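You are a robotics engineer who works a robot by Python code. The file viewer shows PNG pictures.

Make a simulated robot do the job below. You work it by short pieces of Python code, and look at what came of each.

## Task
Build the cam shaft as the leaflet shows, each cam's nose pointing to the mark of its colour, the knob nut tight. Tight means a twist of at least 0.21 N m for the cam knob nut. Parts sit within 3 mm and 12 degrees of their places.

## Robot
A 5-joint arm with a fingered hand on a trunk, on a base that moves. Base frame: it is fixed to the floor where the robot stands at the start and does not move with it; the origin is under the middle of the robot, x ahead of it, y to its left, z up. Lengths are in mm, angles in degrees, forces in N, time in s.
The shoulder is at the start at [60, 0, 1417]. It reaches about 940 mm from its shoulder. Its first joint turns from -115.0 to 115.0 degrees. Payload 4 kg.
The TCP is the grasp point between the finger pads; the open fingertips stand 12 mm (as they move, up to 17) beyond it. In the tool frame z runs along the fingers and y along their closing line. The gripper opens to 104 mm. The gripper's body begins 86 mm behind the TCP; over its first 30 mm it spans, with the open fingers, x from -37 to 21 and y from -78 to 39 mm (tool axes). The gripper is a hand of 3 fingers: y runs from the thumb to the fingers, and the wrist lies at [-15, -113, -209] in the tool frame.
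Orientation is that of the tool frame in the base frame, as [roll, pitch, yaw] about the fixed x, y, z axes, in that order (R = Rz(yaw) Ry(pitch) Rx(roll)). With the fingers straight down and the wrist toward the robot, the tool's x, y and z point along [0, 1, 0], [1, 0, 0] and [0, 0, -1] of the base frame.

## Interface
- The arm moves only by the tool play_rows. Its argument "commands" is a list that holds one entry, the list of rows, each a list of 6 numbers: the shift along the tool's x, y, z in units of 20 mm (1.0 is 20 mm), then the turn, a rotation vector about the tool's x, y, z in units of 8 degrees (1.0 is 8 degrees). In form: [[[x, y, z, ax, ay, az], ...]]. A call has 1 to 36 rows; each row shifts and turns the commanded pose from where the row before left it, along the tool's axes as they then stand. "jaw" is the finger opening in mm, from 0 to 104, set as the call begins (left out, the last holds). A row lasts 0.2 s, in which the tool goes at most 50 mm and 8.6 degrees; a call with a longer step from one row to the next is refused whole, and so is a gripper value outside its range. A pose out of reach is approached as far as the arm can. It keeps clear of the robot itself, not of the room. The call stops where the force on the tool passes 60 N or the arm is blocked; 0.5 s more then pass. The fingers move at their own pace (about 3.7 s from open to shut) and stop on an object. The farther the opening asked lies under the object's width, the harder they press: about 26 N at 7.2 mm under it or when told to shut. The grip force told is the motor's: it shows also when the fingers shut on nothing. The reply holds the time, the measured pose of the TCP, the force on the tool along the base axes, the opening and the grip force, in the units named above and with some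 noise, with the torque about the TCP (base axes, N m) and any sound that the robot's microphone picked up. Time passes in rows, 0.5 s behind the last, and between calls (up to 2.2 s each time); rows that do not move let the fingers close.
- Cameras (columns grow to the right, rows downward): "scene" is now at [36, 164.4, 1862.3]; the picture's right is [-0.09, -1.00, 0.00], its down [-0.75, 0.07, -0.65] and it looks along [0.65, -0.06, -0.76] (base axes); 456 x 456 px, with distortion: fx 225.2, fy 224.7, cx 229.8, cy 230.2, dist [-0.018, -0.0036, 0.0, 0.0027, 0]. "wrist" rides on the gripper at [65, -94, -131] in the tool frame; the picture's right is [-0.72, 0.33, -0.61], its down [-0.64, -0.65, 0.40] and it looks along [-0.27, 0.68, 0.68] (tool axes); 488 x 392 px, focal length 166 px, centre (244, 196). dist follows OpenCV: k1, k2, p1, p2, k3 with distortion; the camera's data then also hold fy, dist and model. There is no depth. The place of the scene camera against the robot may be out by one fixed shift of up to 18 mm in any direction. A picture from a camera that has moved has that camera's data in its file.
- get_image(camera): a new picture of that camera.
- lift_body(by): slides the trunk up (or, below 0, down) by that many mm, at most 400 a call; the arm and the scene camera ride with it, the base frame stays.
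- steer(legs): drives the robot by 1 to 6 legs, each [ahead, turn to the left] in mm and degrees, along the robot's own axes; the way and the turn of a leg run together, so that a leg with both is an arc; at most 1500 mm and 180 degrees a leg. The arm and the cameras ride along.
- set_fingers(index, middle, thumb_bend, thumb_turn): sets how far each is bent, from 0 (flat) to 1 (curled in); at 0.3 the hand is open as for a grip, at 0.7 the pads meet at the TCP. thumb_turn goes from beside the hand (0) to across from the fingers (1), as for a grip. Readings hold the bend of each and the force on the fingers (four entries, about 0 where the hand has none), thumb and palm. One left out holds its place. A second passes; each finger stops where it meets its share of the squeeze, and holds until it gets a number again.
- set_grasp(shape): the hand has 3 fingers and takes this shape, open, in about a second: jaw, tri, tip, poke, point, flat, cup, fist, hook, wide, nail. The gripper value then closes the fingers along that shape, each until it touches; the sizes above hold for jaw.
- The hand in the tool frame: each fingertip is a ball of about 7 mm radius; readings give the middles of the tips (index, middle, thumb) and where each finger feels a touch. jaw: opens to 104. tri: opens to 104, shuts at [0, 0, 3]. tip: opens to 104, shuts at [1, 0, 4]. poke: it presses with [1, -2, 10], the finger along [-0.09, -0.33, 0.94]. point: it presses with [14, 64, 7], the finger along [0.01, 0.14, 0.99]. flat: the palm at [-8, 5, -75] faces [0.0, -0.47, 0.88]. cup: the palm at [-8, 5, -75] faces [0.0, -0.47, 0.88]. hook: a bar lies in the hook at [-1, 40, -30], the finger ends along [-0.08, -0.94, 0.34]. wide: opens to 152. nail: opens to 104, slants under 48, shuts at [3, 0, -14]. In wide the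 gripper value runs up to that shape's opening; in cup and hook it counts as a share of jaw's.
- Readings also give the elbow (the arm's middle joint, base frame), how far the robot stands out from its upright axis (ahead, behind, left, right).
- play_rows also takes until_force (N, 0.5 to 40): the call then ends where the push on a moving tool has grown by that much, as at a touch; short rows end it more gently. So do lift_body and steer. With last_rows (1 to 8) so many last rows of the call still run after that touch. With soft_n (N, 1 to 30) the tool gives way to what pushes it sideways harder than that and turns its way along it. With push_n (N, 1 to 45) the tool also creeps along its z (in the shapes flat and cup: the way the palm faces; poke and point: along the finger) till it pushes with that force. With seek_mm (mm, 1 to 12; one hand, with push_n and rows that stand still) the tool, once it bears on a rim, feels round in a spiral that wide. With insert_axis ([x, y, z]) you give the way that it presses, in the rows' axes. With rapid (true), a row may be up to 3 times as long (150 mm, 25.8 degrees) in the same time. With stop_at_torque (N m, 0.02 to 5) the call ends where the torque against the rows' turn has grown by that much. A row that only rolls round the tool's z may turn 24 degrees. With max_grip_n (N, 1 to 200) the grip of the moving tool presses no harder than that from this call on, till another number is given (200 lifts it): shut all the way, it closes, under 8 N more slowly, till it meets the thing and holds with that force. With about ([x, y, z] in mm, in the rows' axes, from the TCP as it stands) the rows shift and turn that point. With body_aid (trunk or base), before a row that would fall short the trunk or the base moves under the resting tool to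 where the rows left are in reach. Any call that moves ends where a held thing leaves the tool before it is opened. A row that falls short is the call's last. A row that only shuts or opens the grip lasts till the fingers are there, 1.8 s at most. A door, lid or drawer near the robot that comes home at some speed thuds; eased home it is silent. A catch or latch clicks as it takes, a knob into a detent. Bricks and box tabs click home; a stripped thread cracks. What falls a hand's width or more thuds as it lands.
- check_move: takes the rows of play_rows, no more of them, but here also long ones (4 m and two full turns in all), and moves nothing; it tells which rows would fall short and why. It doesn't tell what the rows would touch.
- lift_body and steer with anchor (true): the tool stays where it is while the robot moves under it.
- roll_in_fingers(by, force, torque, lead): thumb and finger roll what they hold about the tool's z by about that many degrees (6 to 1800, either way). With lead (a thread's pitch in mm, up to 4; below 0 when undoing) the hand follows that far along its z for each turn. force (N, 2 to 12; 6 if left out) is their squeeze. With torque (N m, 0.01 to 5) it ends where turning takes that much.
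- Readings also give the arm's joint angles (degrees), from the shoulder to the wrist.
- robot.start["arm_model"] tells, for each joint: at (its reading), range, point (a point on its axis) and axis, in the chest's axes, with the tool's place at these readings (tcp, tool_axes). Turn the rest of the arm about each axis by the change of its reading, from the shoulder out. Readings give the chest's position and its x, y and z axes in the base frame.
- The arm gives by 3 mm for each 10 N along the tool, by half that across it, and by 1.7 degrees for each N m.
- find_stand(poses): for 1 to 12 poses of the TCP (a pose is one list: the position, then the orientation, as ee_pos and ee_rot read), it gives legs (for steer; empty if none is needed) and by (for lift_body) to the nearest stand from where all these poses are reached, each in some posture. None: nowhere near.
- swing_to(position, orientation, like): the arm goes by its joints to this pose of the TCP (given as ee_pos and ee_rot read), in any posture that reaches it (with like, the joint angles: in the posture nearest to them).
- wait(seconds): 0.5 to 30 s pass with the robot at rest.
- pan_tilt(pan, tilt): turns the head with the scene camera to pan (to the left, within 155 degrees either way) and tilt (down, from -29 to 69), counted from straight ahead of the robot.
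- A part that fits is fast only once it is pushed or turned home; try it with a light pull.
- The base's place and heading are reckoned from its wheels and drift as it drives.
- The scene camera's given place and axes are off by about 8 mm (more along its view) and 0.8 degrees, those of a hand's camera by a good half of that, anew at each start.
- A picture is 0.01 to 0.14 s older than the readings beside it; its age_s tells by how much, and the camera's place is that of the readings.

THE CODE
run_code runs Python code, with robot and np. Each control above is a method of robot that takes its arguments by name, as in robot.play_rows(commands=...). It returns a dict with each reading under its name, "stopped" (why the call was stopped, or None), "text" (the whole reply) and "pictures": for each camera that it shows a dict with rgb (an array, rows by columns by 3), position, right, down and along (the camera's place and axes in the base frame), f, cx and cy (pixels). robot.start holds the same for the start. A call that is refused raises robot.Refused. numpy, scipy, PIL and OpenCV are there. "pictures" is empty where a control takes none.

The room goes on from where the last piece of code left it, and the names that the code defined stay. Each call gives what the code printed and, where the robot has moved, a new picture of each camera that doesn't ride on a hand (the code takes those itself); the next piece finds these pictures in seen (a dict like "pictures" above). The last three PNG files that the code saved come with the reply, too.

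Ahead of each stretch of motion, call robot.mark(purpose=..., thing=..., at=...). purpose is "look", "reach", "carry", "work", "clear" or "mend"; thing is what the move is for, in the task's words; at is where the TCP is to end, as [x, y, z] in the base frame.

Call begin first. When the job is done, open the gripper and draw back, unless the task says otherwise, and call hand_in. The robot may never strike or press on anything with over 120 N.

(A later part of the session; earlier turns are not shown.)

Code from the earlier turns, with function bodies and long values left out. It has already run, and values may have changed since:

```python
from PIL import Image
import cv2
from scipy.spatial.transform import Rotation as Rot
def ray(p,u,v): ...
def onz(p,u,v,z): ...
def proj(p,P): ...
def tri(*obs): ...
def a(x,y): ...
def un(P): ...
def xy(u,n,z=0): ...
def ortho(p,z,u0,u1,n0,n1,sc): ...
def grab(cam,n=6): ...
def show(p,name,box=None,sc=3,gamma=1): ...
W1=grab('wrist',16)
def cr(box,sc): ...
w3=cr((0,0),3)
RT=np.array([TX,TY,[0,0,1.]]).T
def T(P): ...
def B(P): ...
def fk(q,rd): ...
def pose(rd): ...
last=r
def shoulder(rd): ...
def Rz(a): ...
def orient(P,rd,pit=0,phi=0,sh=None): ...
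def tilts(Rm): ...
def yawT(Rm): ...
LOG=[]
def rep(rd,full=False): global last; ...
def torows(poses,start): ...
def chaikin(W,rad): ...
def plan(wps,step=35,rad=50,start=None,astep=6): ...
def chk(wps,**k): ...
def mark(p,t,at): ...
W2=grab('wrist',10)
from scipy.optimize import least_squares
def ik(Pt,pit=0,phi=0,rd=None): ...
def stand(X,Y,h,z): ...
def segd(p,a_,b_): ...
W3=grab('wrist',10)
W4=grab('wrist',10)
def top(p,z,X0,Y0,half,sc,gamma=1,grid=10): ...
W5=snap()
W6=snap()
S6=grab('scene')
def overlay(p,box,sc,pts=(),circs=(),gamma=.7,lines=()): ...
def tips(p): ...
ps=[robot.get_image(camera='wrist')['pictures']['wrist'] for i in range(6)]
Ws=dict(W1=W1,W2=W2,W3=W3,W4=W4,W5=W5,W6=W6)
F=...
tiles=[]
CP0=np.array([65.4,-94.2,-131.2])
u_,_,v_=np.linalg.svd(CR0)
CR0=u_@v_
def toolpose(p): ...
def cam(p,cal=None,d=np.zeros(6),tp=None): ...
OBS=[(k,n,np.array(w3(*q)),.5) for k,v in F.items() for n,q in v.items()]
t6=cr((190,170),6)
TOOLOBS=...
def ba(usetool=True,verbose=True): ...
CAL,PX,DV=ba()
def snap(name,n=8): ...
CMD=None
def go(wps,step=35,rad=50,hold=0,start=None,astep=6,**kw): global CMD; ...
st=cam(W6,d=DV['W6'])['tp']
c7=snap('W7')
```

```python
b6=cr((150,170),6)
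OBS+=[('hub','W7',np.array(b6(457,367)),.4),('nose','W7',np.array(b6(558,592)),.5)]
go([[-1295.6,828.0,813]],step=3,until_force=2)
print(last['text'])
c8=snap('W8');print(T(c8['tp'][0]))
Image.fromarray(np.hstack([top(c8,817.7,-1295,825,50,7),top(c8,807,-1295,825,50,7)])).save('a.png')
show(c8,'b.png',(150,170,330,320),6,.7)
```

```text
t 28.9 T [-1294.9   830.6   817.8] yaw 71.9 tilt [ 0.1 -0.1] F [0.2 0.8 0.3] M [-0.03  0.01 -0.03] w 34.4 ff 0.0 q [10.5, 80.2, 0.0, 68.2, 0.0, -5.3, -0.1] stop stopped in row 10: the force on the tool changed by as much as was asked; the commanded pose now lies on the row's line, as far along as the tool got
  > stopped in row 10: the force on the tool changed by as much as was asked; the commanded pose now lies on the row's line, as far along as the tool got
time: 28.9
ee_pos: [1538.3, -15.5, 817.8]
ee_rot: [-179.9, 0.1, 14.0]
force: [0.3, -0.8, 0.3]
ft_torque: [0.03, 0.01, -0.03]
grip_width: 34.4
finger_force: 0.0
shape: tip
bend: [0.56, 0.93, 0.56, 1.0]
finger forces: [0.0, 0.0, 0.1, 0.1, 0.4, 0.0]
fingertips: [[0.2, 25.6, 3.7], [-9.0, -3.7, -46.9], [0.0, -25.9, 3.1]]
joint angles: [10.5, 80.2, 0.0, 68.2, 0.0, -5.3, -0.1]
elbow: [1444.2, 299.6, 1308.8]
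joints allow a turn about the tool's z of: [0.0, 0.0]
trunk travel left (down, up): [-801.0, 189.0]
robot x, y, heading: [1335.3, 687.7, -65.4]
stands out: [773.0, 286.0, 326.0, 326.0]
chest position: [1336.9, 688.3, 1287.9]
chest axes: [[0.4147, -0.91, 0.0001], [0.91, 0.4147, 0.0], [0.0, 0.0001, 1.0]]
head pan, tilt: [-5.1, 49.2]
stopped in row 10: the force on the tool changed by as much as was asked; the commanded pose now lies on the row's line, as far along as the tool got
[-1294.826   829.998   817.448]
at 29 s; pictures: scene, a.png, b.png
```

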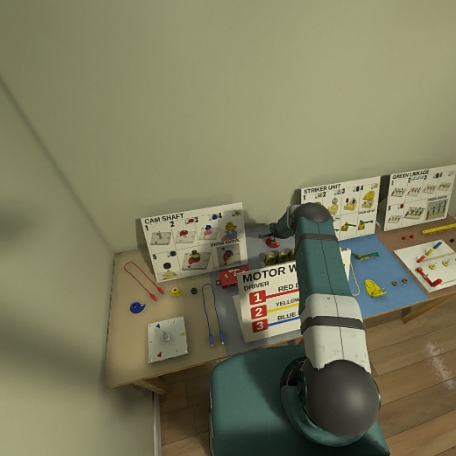

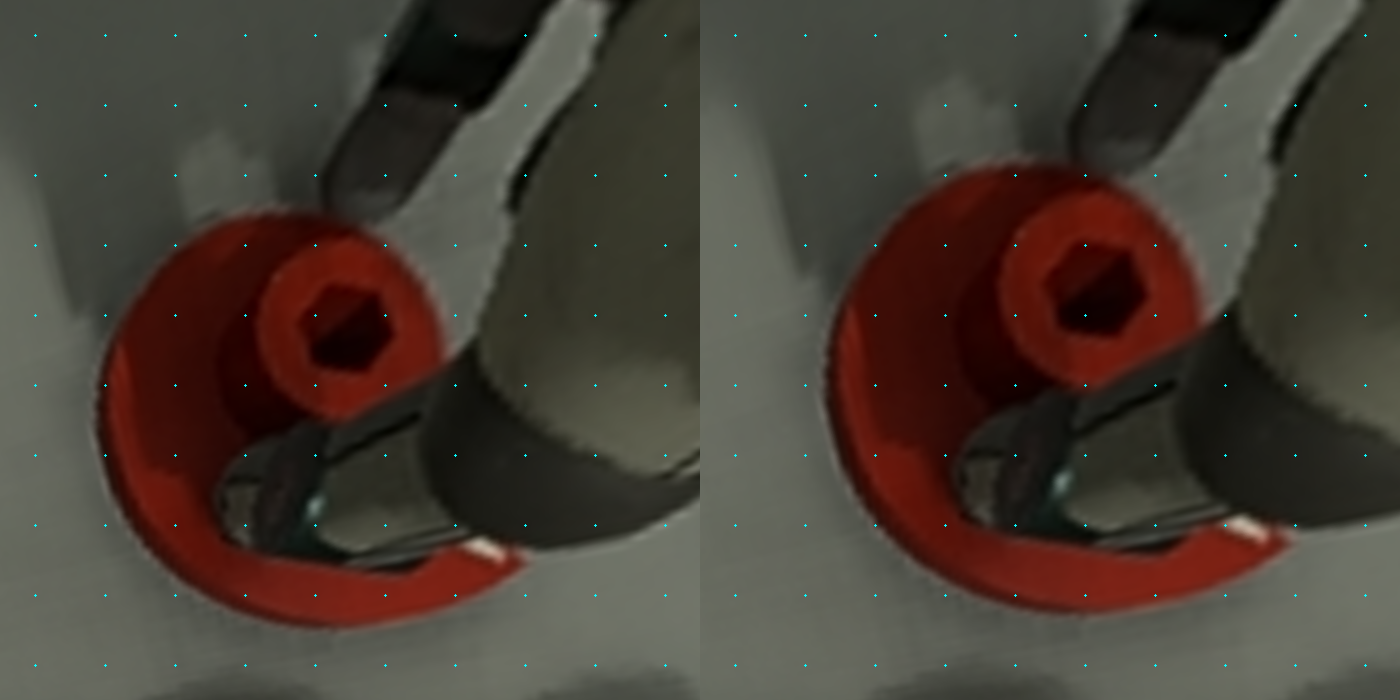

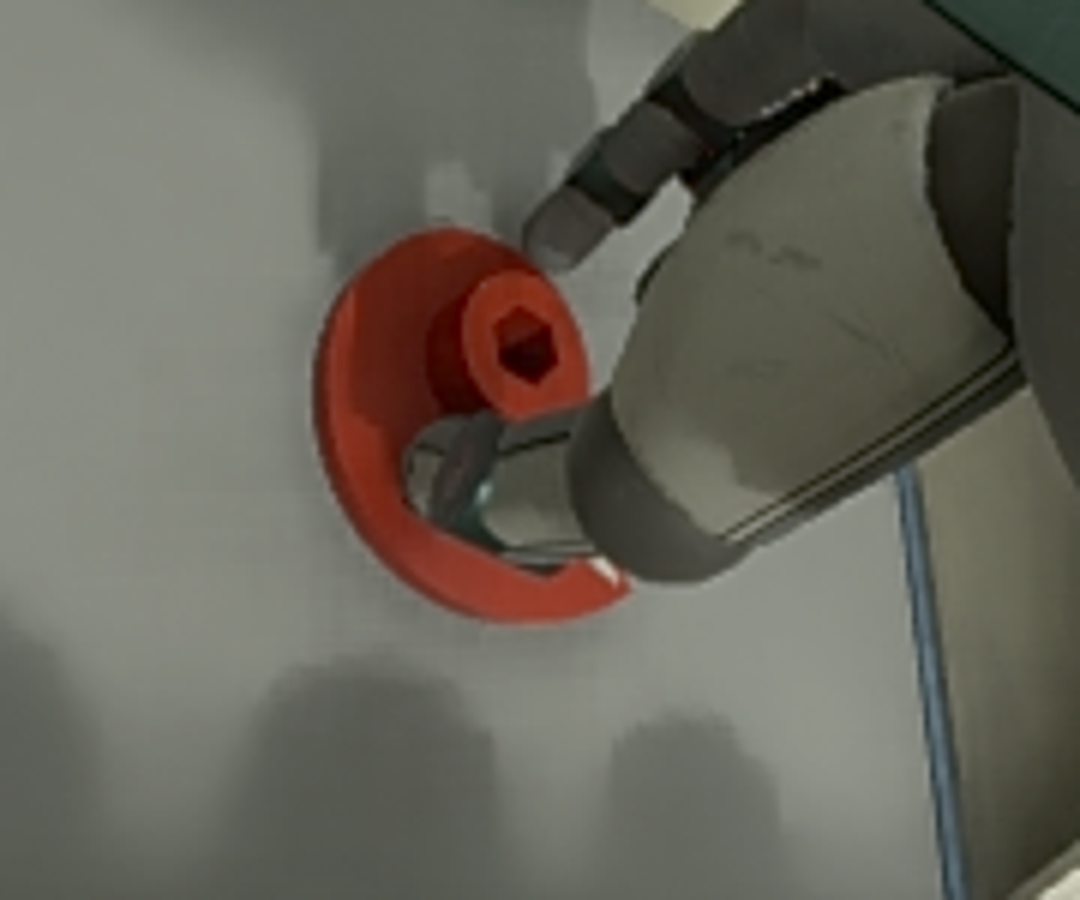

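```python
OBS+=[('hub','W8',np.array(b6(525.5,344.5)),.4)]
def ps_(Pt,pit=0,phi=0):
    P=B(Pt);return P,orient(P,last,pit,phi)
seq=[[-1296,828,1100],[-1550,700,1110],[-1750,560,1110],[-1828,474,1050],[-1828,474,830],[-1828,474,920],[-1957,628,900],[-1957,628,815],[-1787,657,815],[-1705,642,812]]
print(robot.check_move(commands=[torows([ps_(q) for q in seq],pose(last))])['text'])
for q in seq:print(q,round(yawT(ps_(q)[1]),1),ik(q)[0].round(0),ik(q)[2][5].round(0))
Image.fromarray(top(S6,810,-1830,560,200,3,grid=50)).save('a.png')
```

```text
every row is in reach
fingertips at the last pose, as now bent (base frame): [[1806.0, 350.0, 808.0], [1776.0, 358.0, 859.0], [1763.0, 378.0, 808.0]]
[-1296, 828, 1100] 71.8 [11. 43. 87. 13. -0.] [-1317.   715.  1309.]
[-1550, 700, 1110] 95.0 [-13.  23. 122.  -1.  -0.] [-1525.   588.  1319.]
[-1750, 560, 1110] 122.9 [-41.  16. 134.  -6.   0.] [-1676.   473.  1319.]
[-1828, 474, 1050] 137.7 [-55.  25. 136. -17.   0.] [-1734.   409.  1259.]
[-1828, 474, 830] 137.7 [-55.  65. 120. -42.   0.] [-1734.   409.  1039.]
[-1828, 474, 920] 137.7 [-55.  49. 129. -35.   0.] [-1734.   409.  1129.]
[-1957, 628, 900] 135.3 [-53.  65.  86.  -8.   0.] [-1866.   559.  1109.]
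[-1957, 628, 815] 135.3 [-53.  77.  77. -11.   0.] [-1866.   559.  1024.]
[-1787, 657, 815] 120.7 [-38.  71.  97. -25.   0.] [-1716.   567.  1024.]
[-1705, 642, 812] 113.5 [-31.  69. 107. -34.   0.] [-1646.   544.  1021.]
at 29 s; pictures: scene, a.png
```

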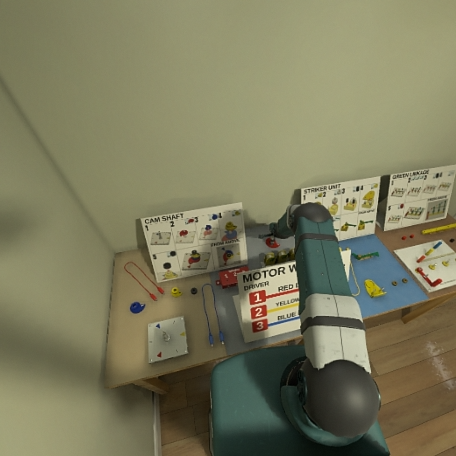

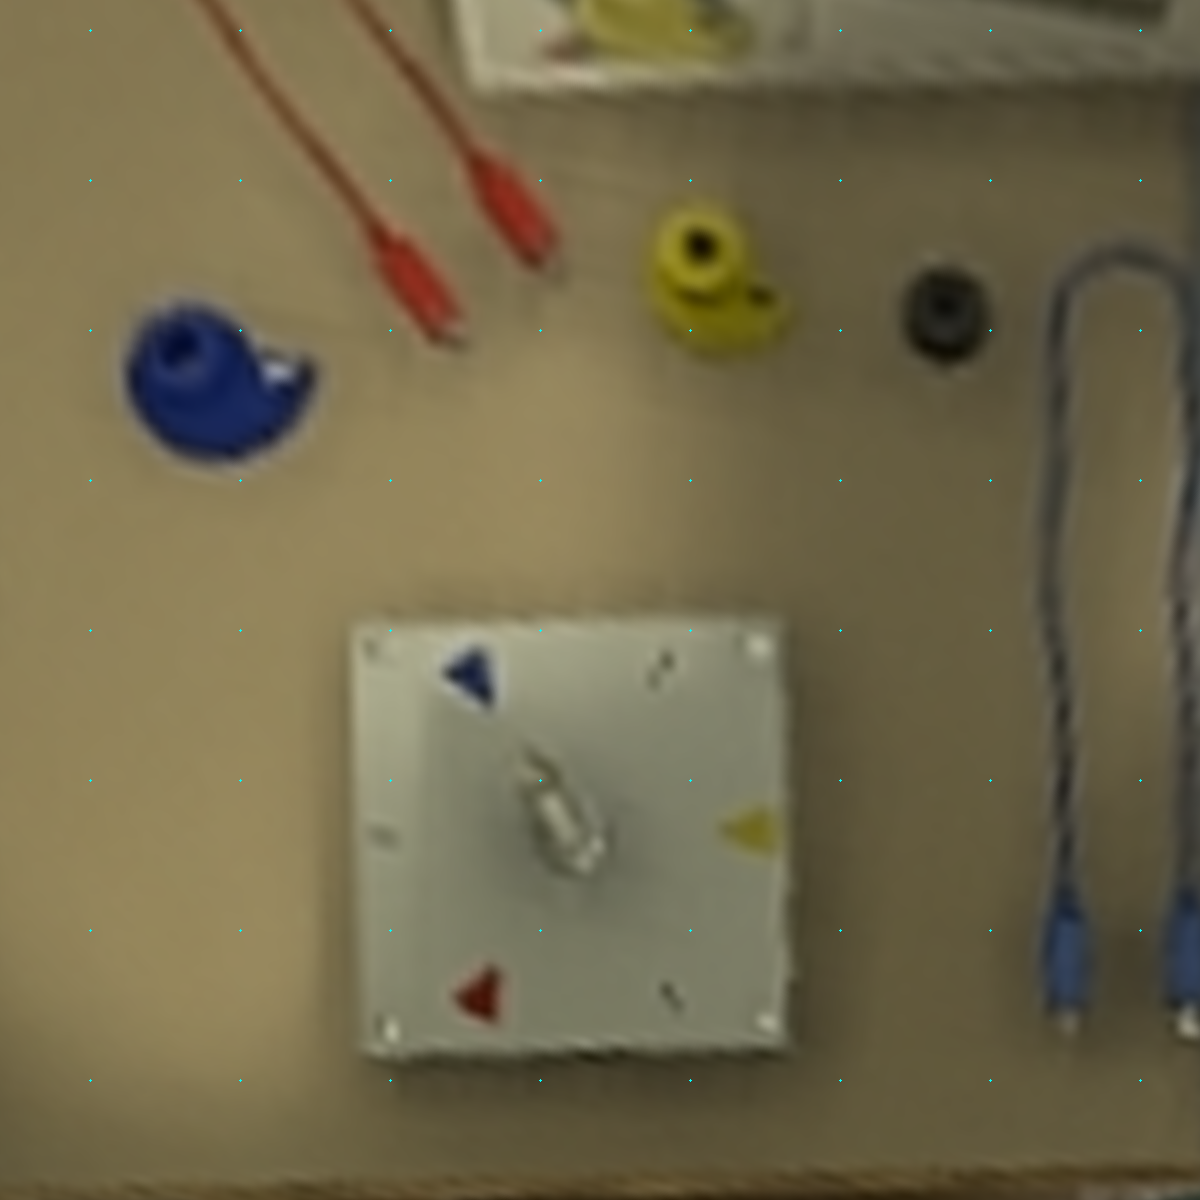

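```python
def rel(d,n=1,hold=0,dt=(0,0),**kw):
    """small shift (table axes) of the commanded pose"""
    global CMD
    P,Rm=CMD or pose(last);t=np.array(tilts(Rm))
    Rm=orient(P,last,*t)
    poses=[(P+B(d)*k/n,orient(P+B(d)*k/n,last,*(t+np.array(dt)*k/n))) for k in range(1,n+1)]
    rd=rep(robot.play_rows(commands=[torows(poses,(P,Rm))+[[0.]*6]*hold],**kw))
    CMD=poses[-1] if (CMD is not None and not rd['stopped']) else None
    return rd
mark('work','red cam',[-1295.5,828.5,818.3])
rel([-.3,-.6,.8],jaw=30)
rep(robot.roll_in_fingers(by=100,force=4),True)
c9=snap('W9');print(T(c9['tp'][0]))
Image.fromarray(np.hstack([top(c9,817.7,-1295,825,55,7),top(c9,807,-1295,825,55,7)])).save('a.png')
show(c9,'b.png',(150,170,330,320),6,.7)
```

```text
t 29.5 T [-1294.6   829.4   818.6] yaw 71.9 tilt [ 0.1 -0.1] F [0.2 0.3 0. ] M [-0.02 -0.02 -0.02] w 27.6 ff 0.0 q [10.5, 79.9, 0.0, 68.6, 0.0, -5.5, -0.1] stop None
  > touch: [[0.1, 12.5, 3.7], -, [0.9, -12.3, 1.4]]
t 38.4 T [-1294.5   829.3   818.8] yaw 71.9 tilt [ 0.1 -0.1] F [ 0.7  0.  -0.1] M [ 0.    0.02 -0.02] w 28.0 ff 0.1 q [10.5, 79.9, 0.0, 68.6, 0.0, -5.5, -0.1] stop None
time: 38.4
ee_pos: [1537.3, -14.6, 818.8]
ee_rot: [-179.9, 0.1, 14.0]
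force: [-0.6, -0.4, -0.1]
mean force: [0.14, 0.0, 0.1]
ft_torque: [0.01, -0.02, -0.02]
grip_width: 28.0
finger_force: 0.1
shape: tip
bend: [0.59, 0.93, 0.62, 1.0]
finger forces: [0.0, 0.0, 0.1, 0.0, 0.1, 0.1]
fingertips: [[6.0, 21.0, 4.1], [-9.0, -3.2, -46.7], [-7.2, -20.9, 2.0]]
joint angles: [10.5, 79.9, 0.0, 68.6, 0.0, -5.5, -0.1]
elbow: [1443.4, 303.2, 1311.0]
trunk travel left (down, up): [-801.0, 189.0]
robot x, y, heading: [1335.3, 687.7, -65.4]
stands out: [772.0, 286.0, 326.0, 326.0]
chest position: [1337.0, 688.1, 1287.9]
chest axes: [[0.4147, -0.91, -0.0001], [0.91, 0.4147, 0.0], [0.0001, 0.0, 1.0]]
head pan, tilt: [-5.1, 49.2]
fingers rolled: 98.0
strokes: 3
[-1294.925   829.36    819.228]
at 38 s; pictures: scene, a.png, b.png
```

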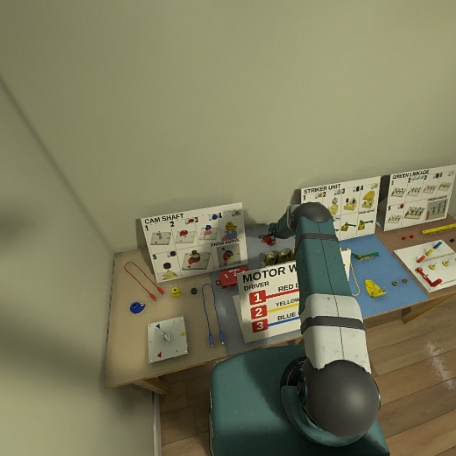

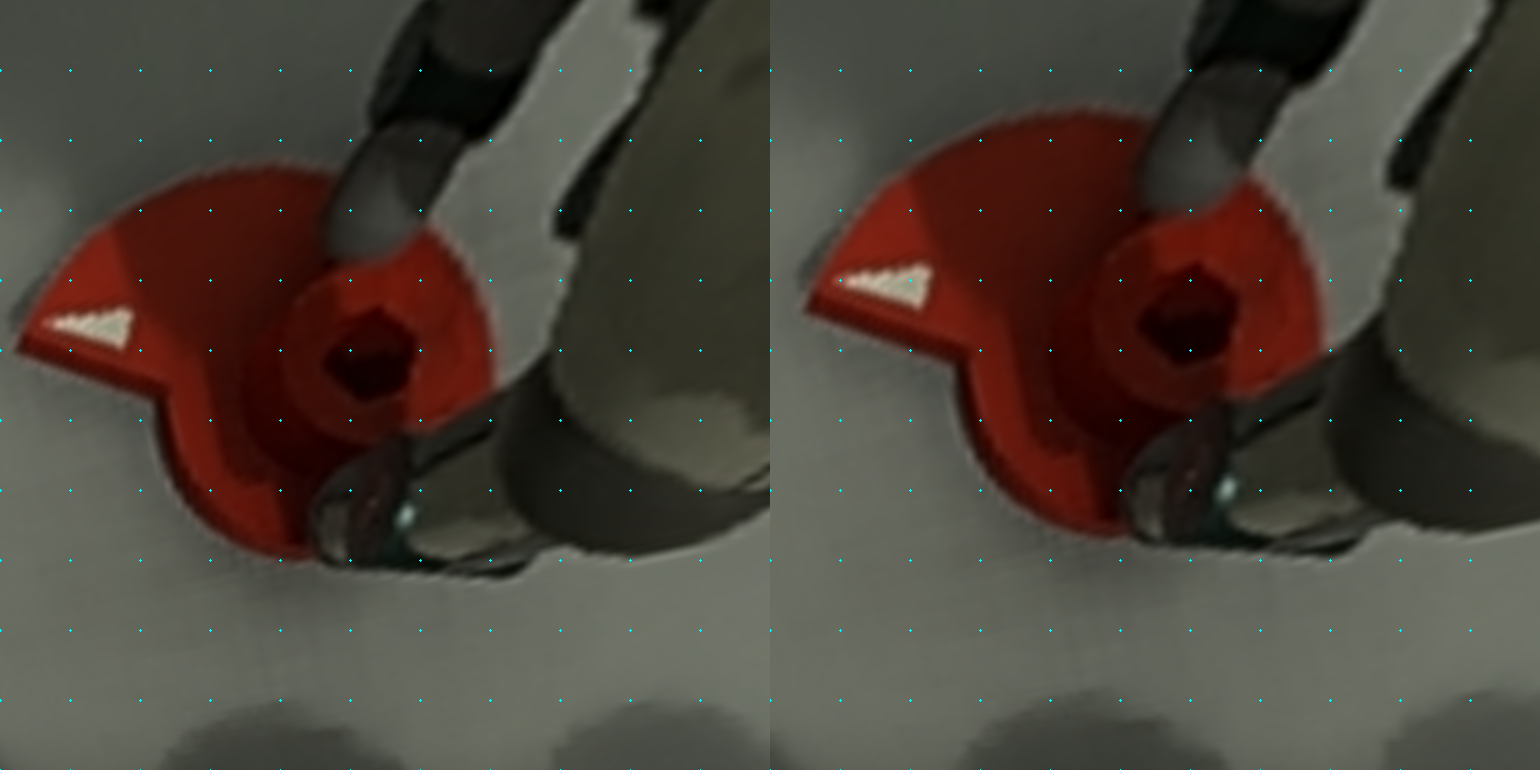

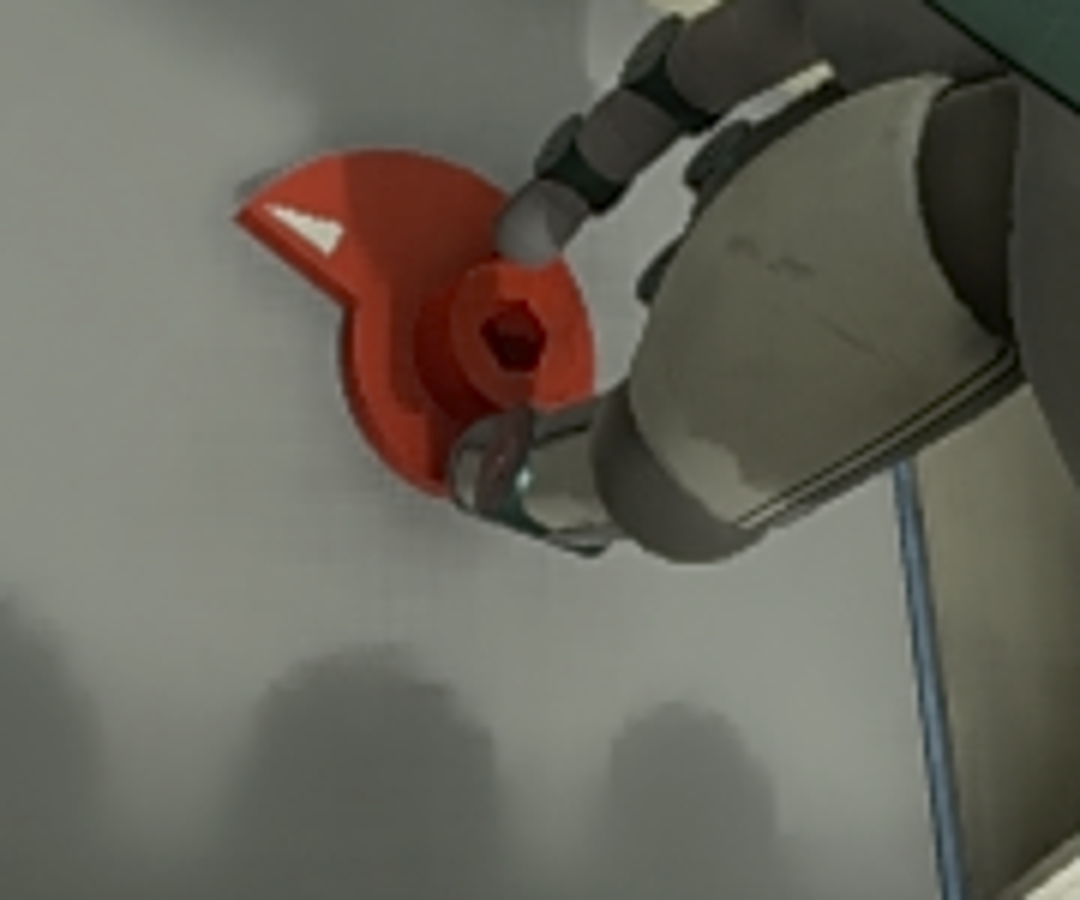

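```python
from scipy.ndimage import map_coordinates,gaussian_filter
from scipy.optimize import minimize
def samp(im,p,Pt):
    q=proj(p,Pt@RT.T);return map_coordinates(im,[q[...,1],q[...,0]],order=3,mode='nearest',prefilter=False)
from scipy.ndimage import spline_filter
def chan(p,wts):return spline_filter(np.log(np.clip(p['rgb'].astype(float)@np.array(wts,float),0,None)+10))
def hexpts(af,ang,n=5):
    P=[];Nn=[]
    for k in range(6):
        t=np.radians(ang+60*k);nn=np.array([np.cos(t),np.sin(t),0]);tt=np.array([-nn[1],nn[0],0])
        for s_ in np.linspace(-.85,.85,n):P.append(nn*af/2+tt*s_*af/2/np.sqrt(3));Nn.append(nn)
    return np.array(P),np.array(Nn)
def fithex(p,z,x0,wts):
    im=chan(p,wts)
    def f(x):
        P,Nn=hexpts(x[3],x[2],9);P=P+[x[0],x[1],z]
        return -np.mean(np.tanh((samp(im,p,P+.5*Nn)-samp(im,p,P-.5*Nn))/.5))
    x0=np.r_[x0,12.];o=minimize(f,x0,method='Nelder-Mead',options=dict(initial_simplex=np.vstack([x0,x0+np.diag([.6,.6,4,.5])]),xatol=.01,fatol=1e-5))
    return o.x,round(o.fun,2)
def blob(p,z,c,half,fn,sc=8):
    im=top(p,z,c[0],c[1],half,sc,grid=0).astype(float);wv=fn(im);wv=np.clip((wv-.3*wv.max())/(.4*wv.max()),0,1)
    n,lab=cv2.connectedComponents((wv>0).astype(np.uint8));yy,xx=np.mgrid[:wv.shape[0],:wv.shape[1]]
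    best=min(range(1,n),key=lambda k:np.hypot(xx[lab==k].mean()-half*sc,yy[lab==k].mean()-half*sc));wv=wv*(lab==best)
    return np.array([c[0]-half+((wv*xx).sum()/wv.sum()+.5)/sc,c[1]+half-((wv*yy).sum()/wv.sum()+.5)/sc])
for n in ('W5','W6','W7','W8'):print(n,fithex(cam(Ws[n]),817.7,[-1295.3,828,-41],[1,0,0]))
h9=fithex(c9,817.7,[-1297.1,829.4,172],[1,0,0]);print(h9)
for dz in (7,8,9,10,11):
    out=[]
    for n,c0,a0 in (('W5',(-1295.3,828),-41),('W6',(-1295.3,828),-41),('W9',(-1297.1,829.4),172)):
        p=cam(Ws[n]);h=fithex(p,817.7,[*c0,a0],[1,0,0])[0]
        m=blob(p,817.7-dz,h[:2]+36*np.array([np.cos(np.radians(a0)),np.sin(np.radians(a0))]),9,lambda im:im[...,2]-20)-h[:2]
        out+=[np.linalg.norm(m),np.degrees(np.arctan2(m[1],m[0]))]
    print(dz,np.round(out,1))
Image.fromarray(np.hstack([top(c8,817.7,-1305,825,40,10,.6),top(c9,817.7,-1312,830,40,10,.6)])).save('a.png')
```

```text
W5 (array([-1295.149,   827.562,   -40.667,    10.995]), np.float64(-0.62))
W6 (array([-1294.871,   828.197,   -41.201,    11.349]), np.float64(-0.72))
W7 (array([-1295.142,   828.148,   -41.008,    11.637]), np.float64(-0.64))
W8 (array([-1295.59 ,   828.142,   -39.901,    11.729]), np.float64(-0.69))
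(array([-1296.939,   829.347,   167.457,    11.883]), np.float64(-0.61))
7 [ 35.9 -47.2  37.7 -34.2  37.4 167.7]
8 [ 36.  -46.7  35.6 -47.7  37.2 166.8]
9 [ 36.1 -46.3  35.8 -47.   37.  165.8]
10 [ 36.2 -45.8  36.  -46.3  36.8 164.8]
11 [ 36.4 -45.4  36.2 -45.6  36.6 163.8]
at 38 s; pictures: a.png
```

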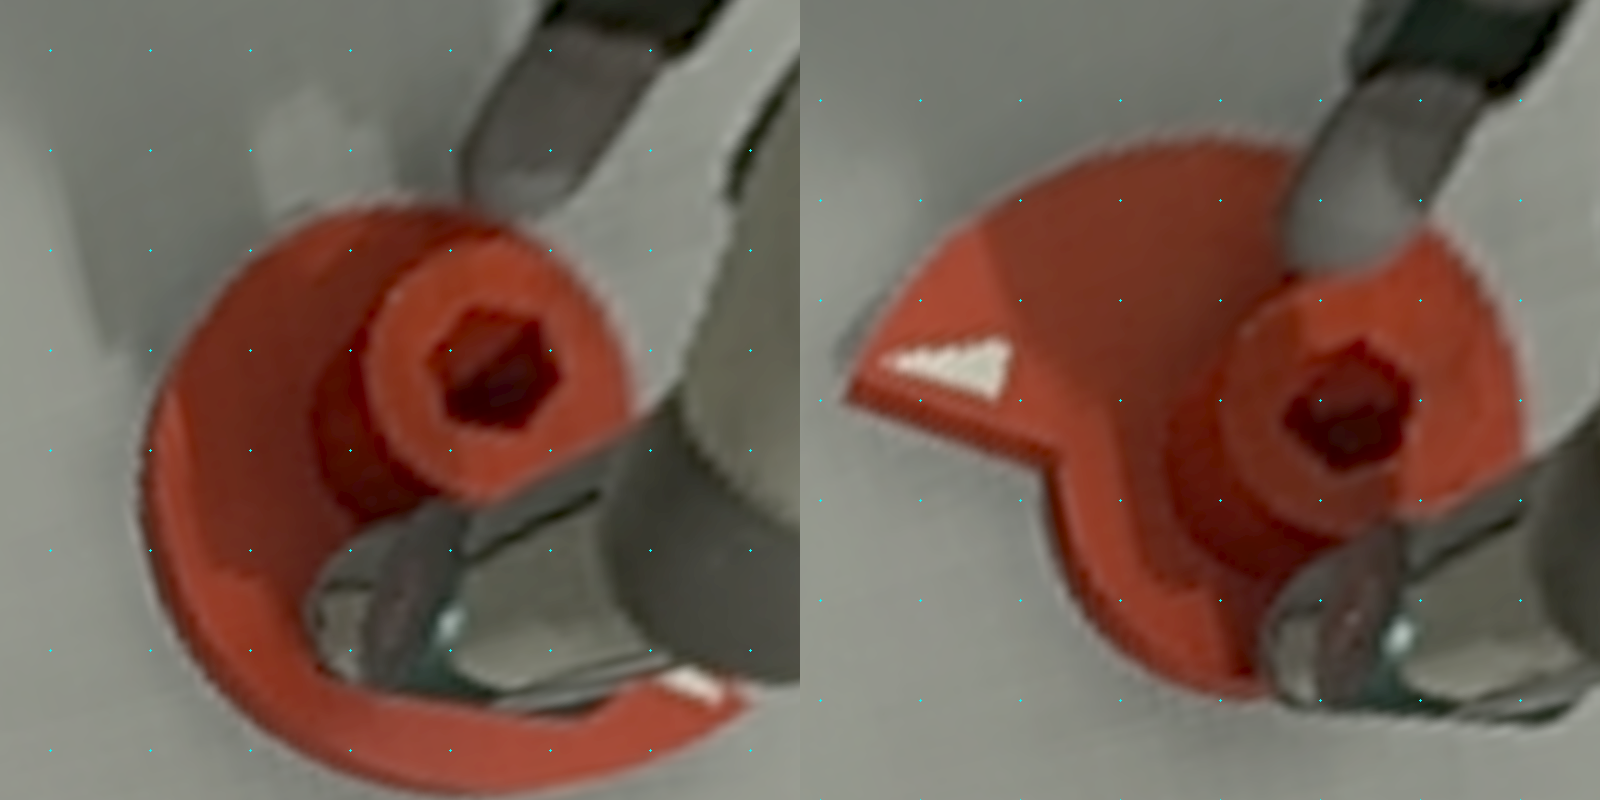

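```python
def meas(p,z,c0,a0,wts=(1,0,0),mr=36.4,moff=-4.8,fn=lambda im:im[...,2]-20,dz=10.5):
    m=blob(p,z-dz,np.array(c0)+mr*np.array([np.cos(np.radians(a0+moff)),np.sin(np.radians(a0+moff))]),10,fn)
    a1=np.degrees(np.arctan2(*(m-c0)[::-1]))-moff
    h,q=fithex(p,z,[*c0,a1],wts);m=m-h[:2]
    P,Rm=p['tp']
    print('hex',h.round(2),q,'marker r %.1f nose %.1f'%(np.linalg.norm(m),(np.degrees(np.arctan2(m[1],m[0]))-moff)%360),'in tool',(Rm.T@(B([h[0],h[1],z])-P)).round(2),'yaw %.1f'%yawT(Rm),'tcp',T(P).round(1))
    return h
rep(robot.roll_in_fingers(by=-6,force=4));print(last['fingertips'])
c10=snap('W10')
wh=lambda im:im.min(-1)-85
meas(c10,817.7,[-1297,829.4],176,fn=wh)
meas(c9,817.7,[-1297,829.4],169,fn=wh)
for n in('W5','W6'):meas(cam(Ws[n]),817.7,[-1295.3,828],-41,fn=wh)
Image.fromarray(np.hstack([top(c9,817.7,-1312,830,40,10,.6),top(c10,817.7,-1312,830,40,10,.6)])).save('a.png')
```

```text
t 43.5 T [-1294.6   829.3   818.7] yaw 71.9 tilt [ 0.1 -0.1] F [-0.3 -0.4  0.2] M [ 0.01  0.   -0.01] w 27.6 ff 0.1 q [10.5, 79.9, 0.0, 68.6, 0.0, -5.5, -0.1] stop None
  > mean force: [-0.18, -0.1, 0.28]
  > strokes: 1
[[0.9, 24.3, 3.8], [-7.7, -3.9, -48.0], [-1.6, -22.0, 4.8]]
hex [-1296.96   832.84   177.38    11.74] -0.63 marker r 36.6 nose 180.2 in tool [2.92 2.7  1.41] yaw 71.9 tcp [-1295.    829.4   819.1]
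hex [-1296.94   829.35   167.46    11.88] -0.61 marker r 36.6 nose 169.1 in tool [ 1.91 -0.64  1.53] yaw 71.9 tcp [-1294.9   829.4   819.2]
hex [-1295.15   827.56   -40.67    11.  ] -0.62 marker r 36.1 nose 319.2 in tool [ -3.76  -0.98 241.71] yaw 71.8 tcp [-1297.3   830.5  1059.4]
hex [-1294.87   828.2    -41.22    11.35] -0.72 marker r 36.0 nose 318.8 in tool [ -3.5   -0.43 112.57] yaw 71.8 tcp [-1297.6   829.6   930.3]
at 43 s; pictures: scene, a.png
```

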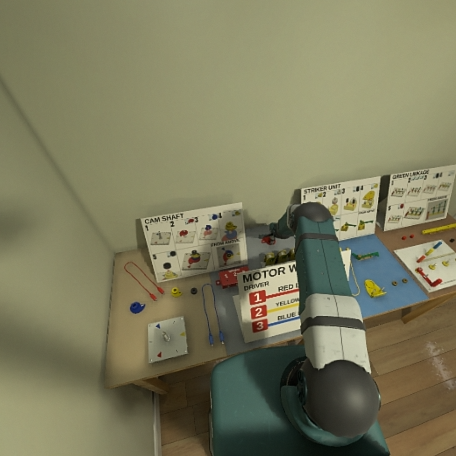

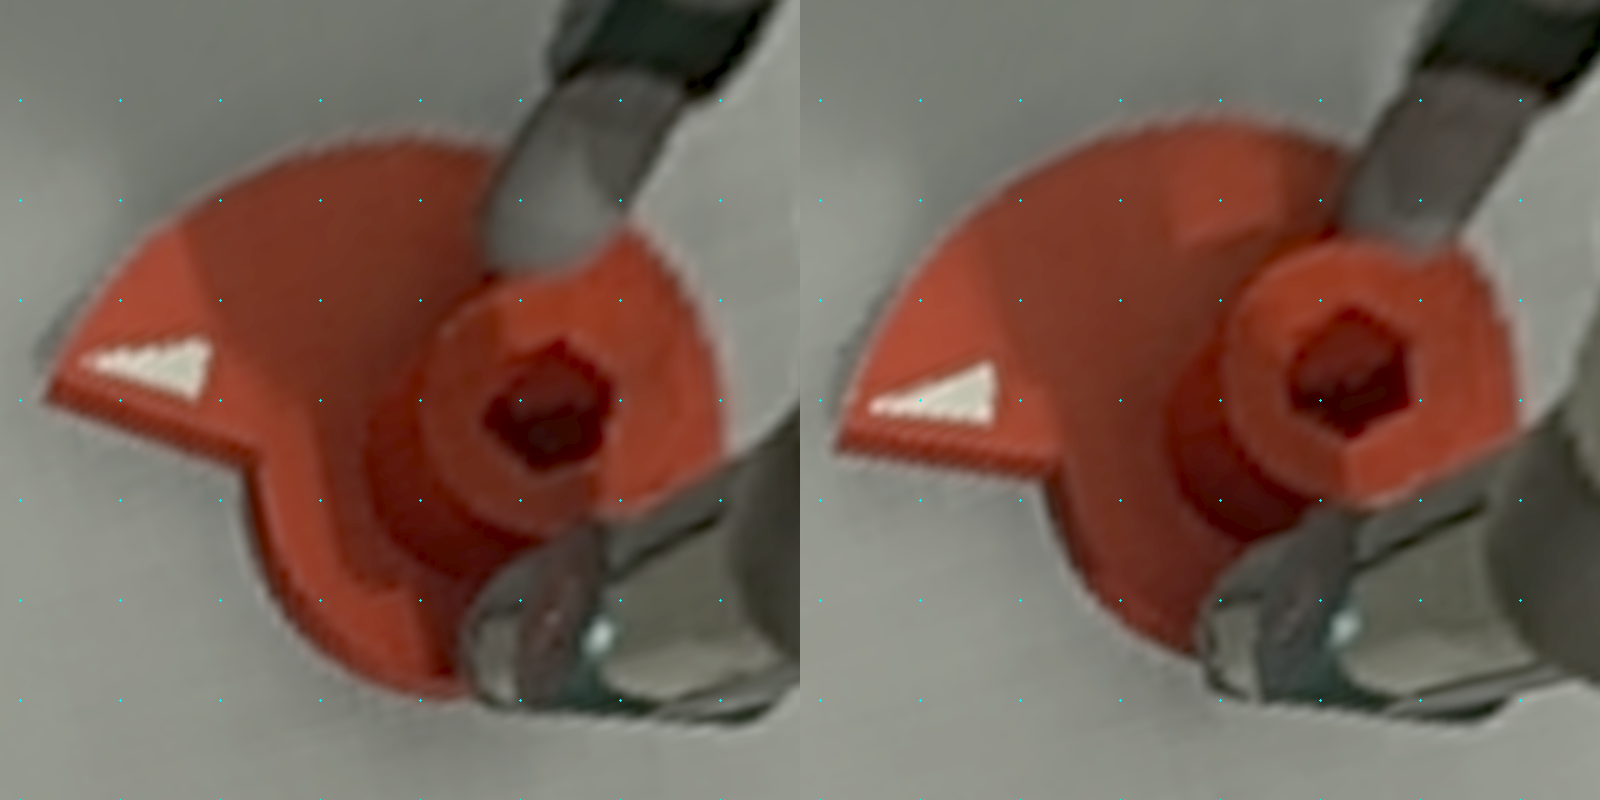

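```python
mark('reach','red cam',[-1296.3,832.4,818.6])
rel([-1.4,3.0,-.3])
rep(robot.play_rows(commands=[[[0.]*6]*3],jaw=0,max_grip_n=12),True)
c11=snap('W11')
meas(c11,817.7,[-1297,832.4],179,fn=wh)
Image.fromarray(np.hstack([top(c10,817.7,-1312,830,40,10,.6),top(c11,817.7,-1312,830,40,10,.6)])).save('a.png')
```

```text
t 44.0 T [-1296.6   831.2   819.8] yaw 72.0 tilt [ 0.2 -0.1] F [ 0.2 -0.5 -0.6] M [0.01 0.   0.01] w 31.0 ff 0.1 q [10.3, 80.1, 0.0, 68.0, 0.0, -5.1, 0.1] stop None
t 45.7 T [-1296.5   831.2   819.8] yaw 72.0 tilt [ 0.1 -0.1] F [-0.   0.5 -0.4] M [-0.02 -0.03  0.  ] w 21.0 ff 12.3 q [10.4, 80.1, 0.0, 68.0, 0.0, -5.1, 0.1] stop None
time: 45.7
ee_pos: [1540.0, -15.2, 819.8]
ee_rot: [-179.9, 0.1, 14.1]
force: [0.3, -0.4, -0.4]
mean force: [0.07, -0.12, -0.03]
ft_torque: [0.0, 0.03, 0.0]
grip_width: 21.0
finger_force: 12.3
shape: tip
bend: [0.64, 0.99, 0.62, 1.0]
finger forces: [10.2, 0.0, 0.0, 0.0, 10.3, 0.1]
fingertips: [[0.4, 14.1, 3.9], [-9.4, -2.5, -55.8], [0.6, -18.2, 3.0]]
touch: [[1.3, 10.7, 3.3], -, [-1.7, -14.0, 3.1]]
joint angles: [10.4, 80.1, 0.0, 68.0, 0.0, -5.1, 0.1]
elbow: [1441.4, 302.7, 1310.1]
joints allow a turn about the tool's z of: [0.0, 0.0]
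trunk travel left (down, up): [-801.0, 189.0]
robot x, y, heading: [1335.3, 687.7, -65.4]
stands out: [769.0, 286.0, 326.0, 326.0]
chest position: [1337.0, 688.0, 1287.9]
chest axes: [[0.4147, -0.91, -0.0001], [0.91, 0.4147, 0.0], [0.0001, -0.0001, 1.0]]
head pan, tilt: [-5.1, 49.2]
hex [-1296.68   830.66  -177.95    11.7 ] -0.61 marker r 36.8 nose 184.3 in tool [ 0.31 -0.5   1.89] yaw 71.9 tcp [-1296.2   831.    819.6]
at 46 s; pictures: scene, a.png
```

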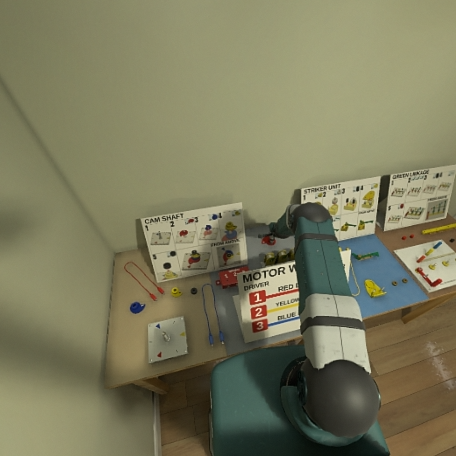

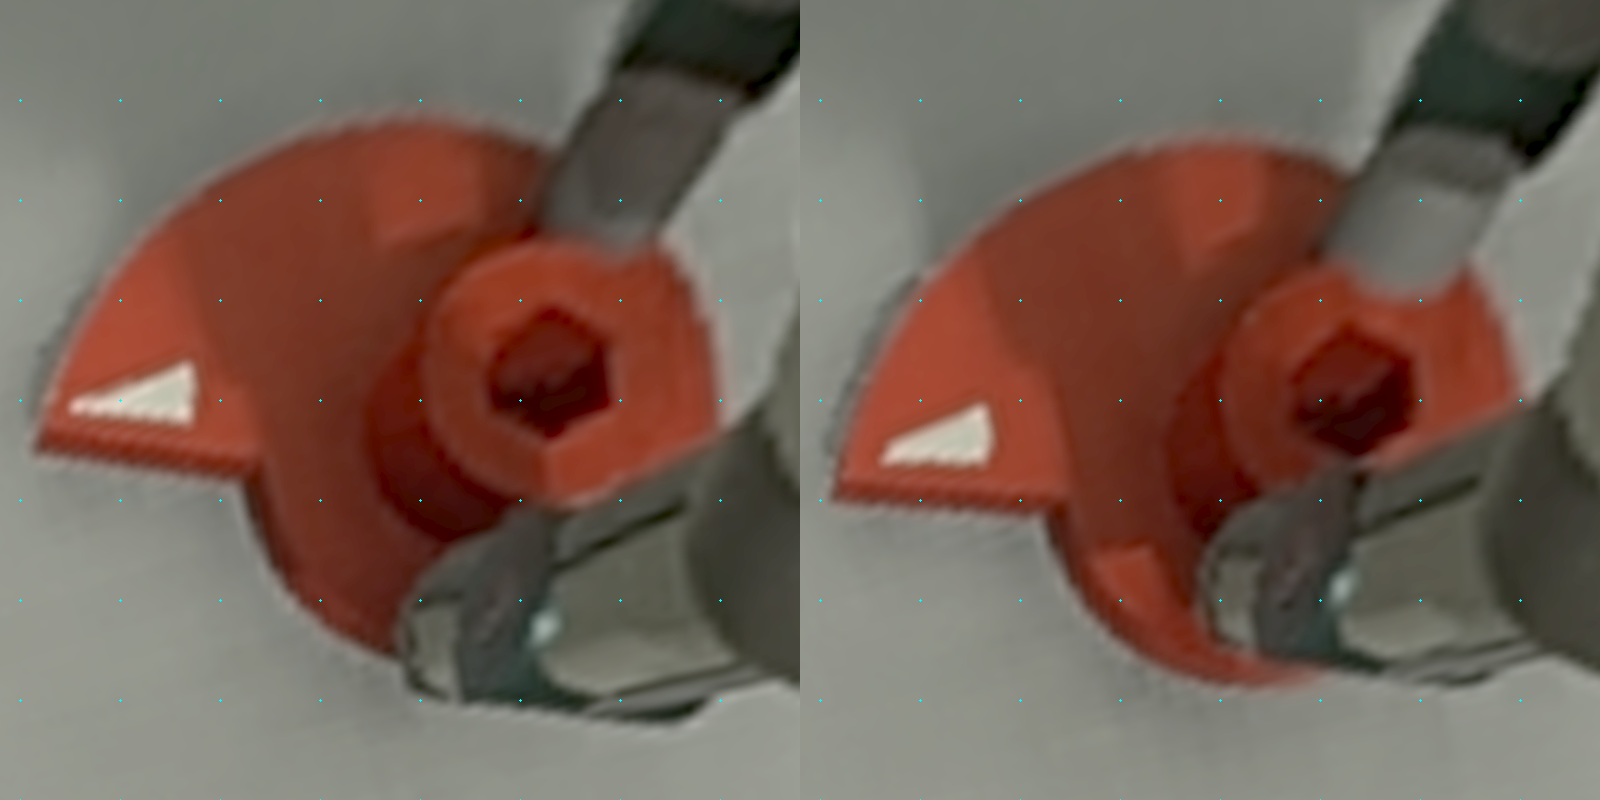

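```python
mark('carry','red cam',[-1828,474,836])
CMD=None
go([[-1296.4,831,845]],step=8,start=c11['tp'])
c12=snap('W12')
def inhand(p,a_rel,zt=1.9,**k):
    P,Rm=p['tp'];t=T(P);return meas(p,t[2]-zt,t[:2]+T(Rm@[.3,-.5,0])[:2],yawT(Rm)+a_rel,**k)
inhand(c12,111,fn=wh);print(last['fingertips'],last.get('touch'),last['finger forces'])
Image.fromarray(np.hstack([overlay(p,(170,180,280,280),7) for p in(c11,c12)])).save('a.png')
```

```text
t 47.1 T [-1296.7   831.6   844.6] yaw 72.0 tilt [ 0.1 -0.1] F [ 1.4 -1.1 -0.4] M [0.01 0.01 0.01] w 20.6 ff 11.5 q [10.4, 76.2, 0.0, 71.5, 0.0, -4.7, 0.1] stop None
  > touch: [[1.0, 11.1, 2.6], -, [0.0, -12.2, 2.5]]
hex [-1297.33   831.04  -170.28    11.6 ] -0.54 marker r 37.1 nose 189.5 in tool [ 0.53 -0.49  1.9 ] yaw 72.0 tcp [-1296.7   831.3   844.4]
[[0.4, 14.1, 3.9], [-8.8, -1.9, -58.5], [0.6, -18.2, 3.0]] [[1.0, 11.1, 2.6], None, [0.0, -12.2, 2.5]] [10.2, 0.0, 0.0, 0.0, 10.2, 0.0]
at 47 s; pictures: scene, a.png
```

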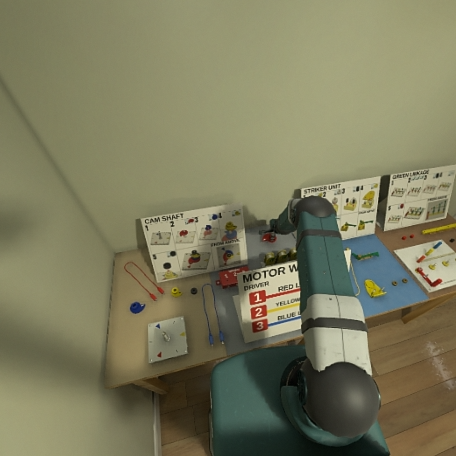

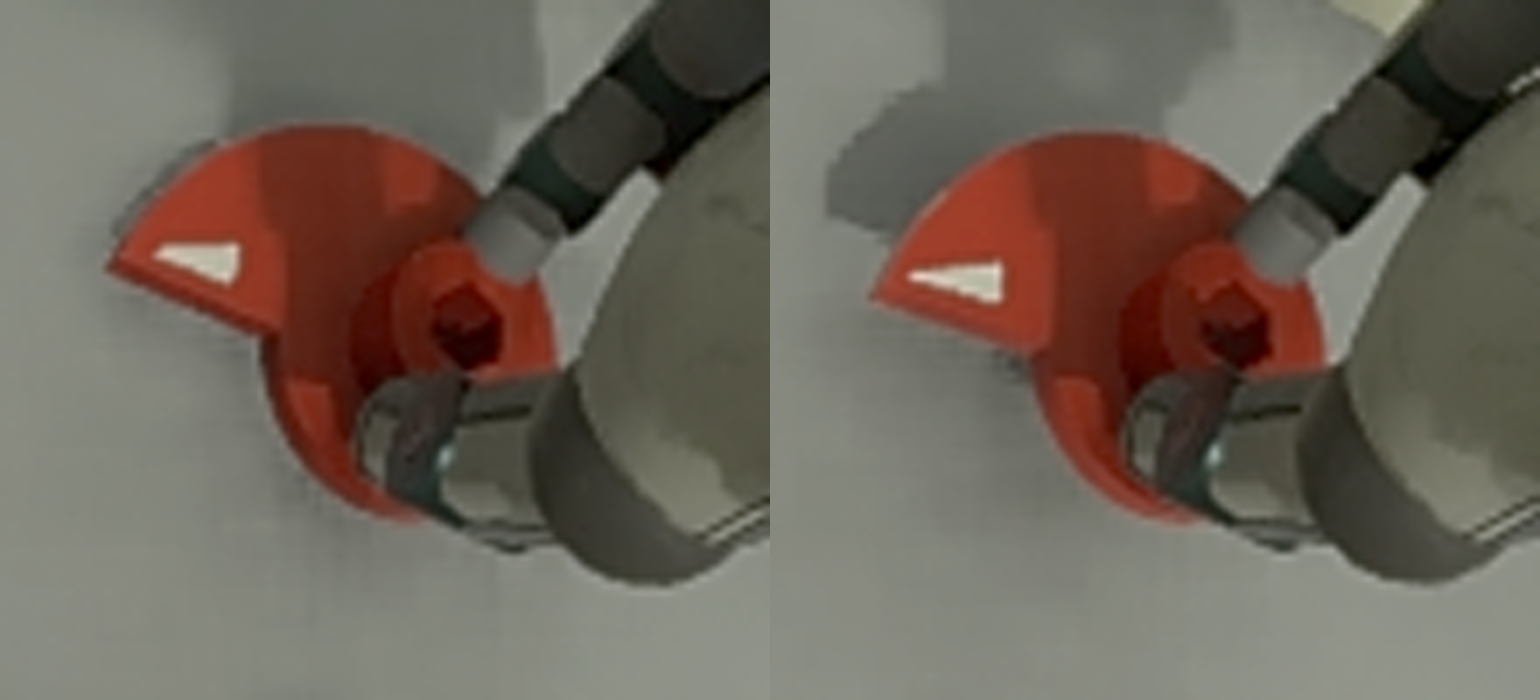

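```python
rep(robot.wait(seconds=1.5))
c13=snap('W13')
inhand(c13,117,fn=wh);print(last['fingertips'],last.get('touch'),last['finger forces'])
Image.fromarray(np.hstack([overlay(p,(170,180,280,280),7) for p in(c12,c13)])).save('a.png')
```

```text
t 48.6 T [-1296.7   831.7   844.5] yaw 72.0 tilt [ 0.1 -0.1] F [-0.8  0.5 -0.1] M [ 0.   -0.01 -0.02] w 20.6 ff 11.8 q [10.4, 76.2, 0.0, 71.5, 0.0, -4.6, 0.1] stop None
  > mean force: [0.01, -0.02, -0.26]
  > touch: [[2.0, 10.9, 2.9], -, [-0.1, -13.5, 3.9]]
hex [-1297.26   831.09  -169.35    11.59] -0.54 marker r 37.1 nose 189.5 in tool [ 0.5  -0.51  1.9 ] yaw 72.0 tcp [-1296.6   831.4   844.3]
[[0.4, 14.1, 3.9], [-8.8, -1.9, -58.5], [0.6, -18.2, 3.0]] [[2.0, 10.9, 2.9], None, [-0.1, -13.5, 3.9]] [10.3, 0.1, 0.0, 0.0, 10.2, 0.0]
at 49 s; pictures: scene, a.png
```

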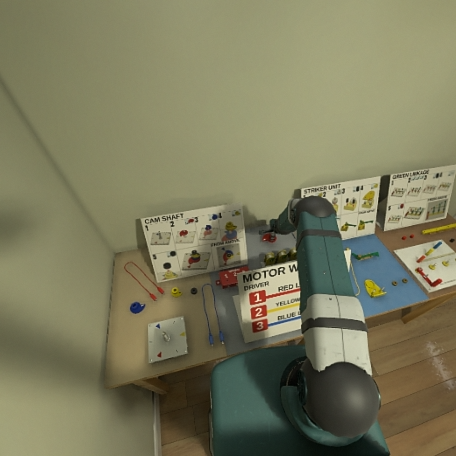

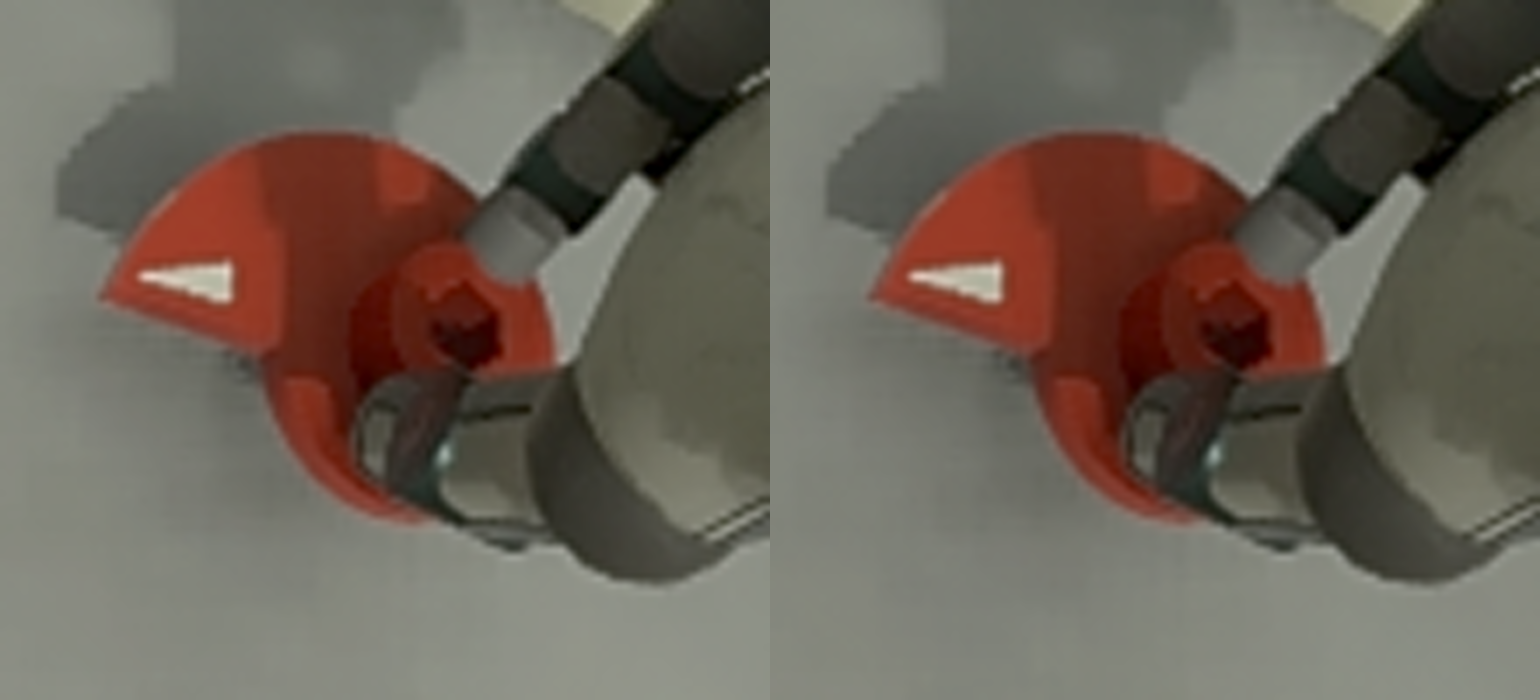

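```python
go([[-1297,829,1120],[-1352,647,1125]],step=30,rad=45)
c14=snap('W14');inhand(c14,117,fn=wh)
assert last['finger_force']>8 and last['grip_width']>15
rep(robot.steer(legs=[[-90,0],[0,43]]));CMD=None
print(last['robot x, y, heading'],T(shoulder(last)))
c15=snap('W15');inhand(c15,117,fn=wh);S15=grab('scene')
show(c15,'a.png',None,3);show(S15,'b.png',None,3)
```

```text
t 52.5 T [-1352.5   647.4  1124.2] yaw 71.9 tilt [-0.1 -0.2] F [-1.1  0.2  0.5] M [-0.01  0.02 -0.01] w 18.3 ff 11.5 q [10.9, 16.7, 0.0, 128.5, 0.0, -2.3, -0.4] stop None
  > touch: [[1.2, 11.3, 3.1], -, [1.1, -11.6, 3.7]]
hex [-1353.14   648.1   -176.7     11.5 ] -0.49 marker r 36.6 nose 186.8 in tool [1.44 0.26 1.9 ] yaw 71.8 tcp [-1351.9   647.4  1124.3]
t 55.6 T [-1751.8   521.7  1123.9] yaw 114.1 tilt [-0.  -0.1] F [ 0.4 -0.3 -0.3] M [0.01 0.03 0.  ] w 18.3 ff 11.9 q [10.8, 16.7, 0.0, 128.5, 0.0, -2.4, -0.3] stop None
  > touch: [[1.6, 11.8, 3.7], -, [0.1, -12.8, 2.8]]
[1301.8, 768.9, -23.1] [-1543.677    88.577  1288.294]
hex [-1753.37   520.99  -125.87    11.56] -0.58 marker r 36.2 nose 232.4 in tool [1.31 0.12 1.9 ] yaw 114.1 tcp [-1752.1   521.4  1123.4]
at 56 s; pictures: scene, a.png, b.png
```

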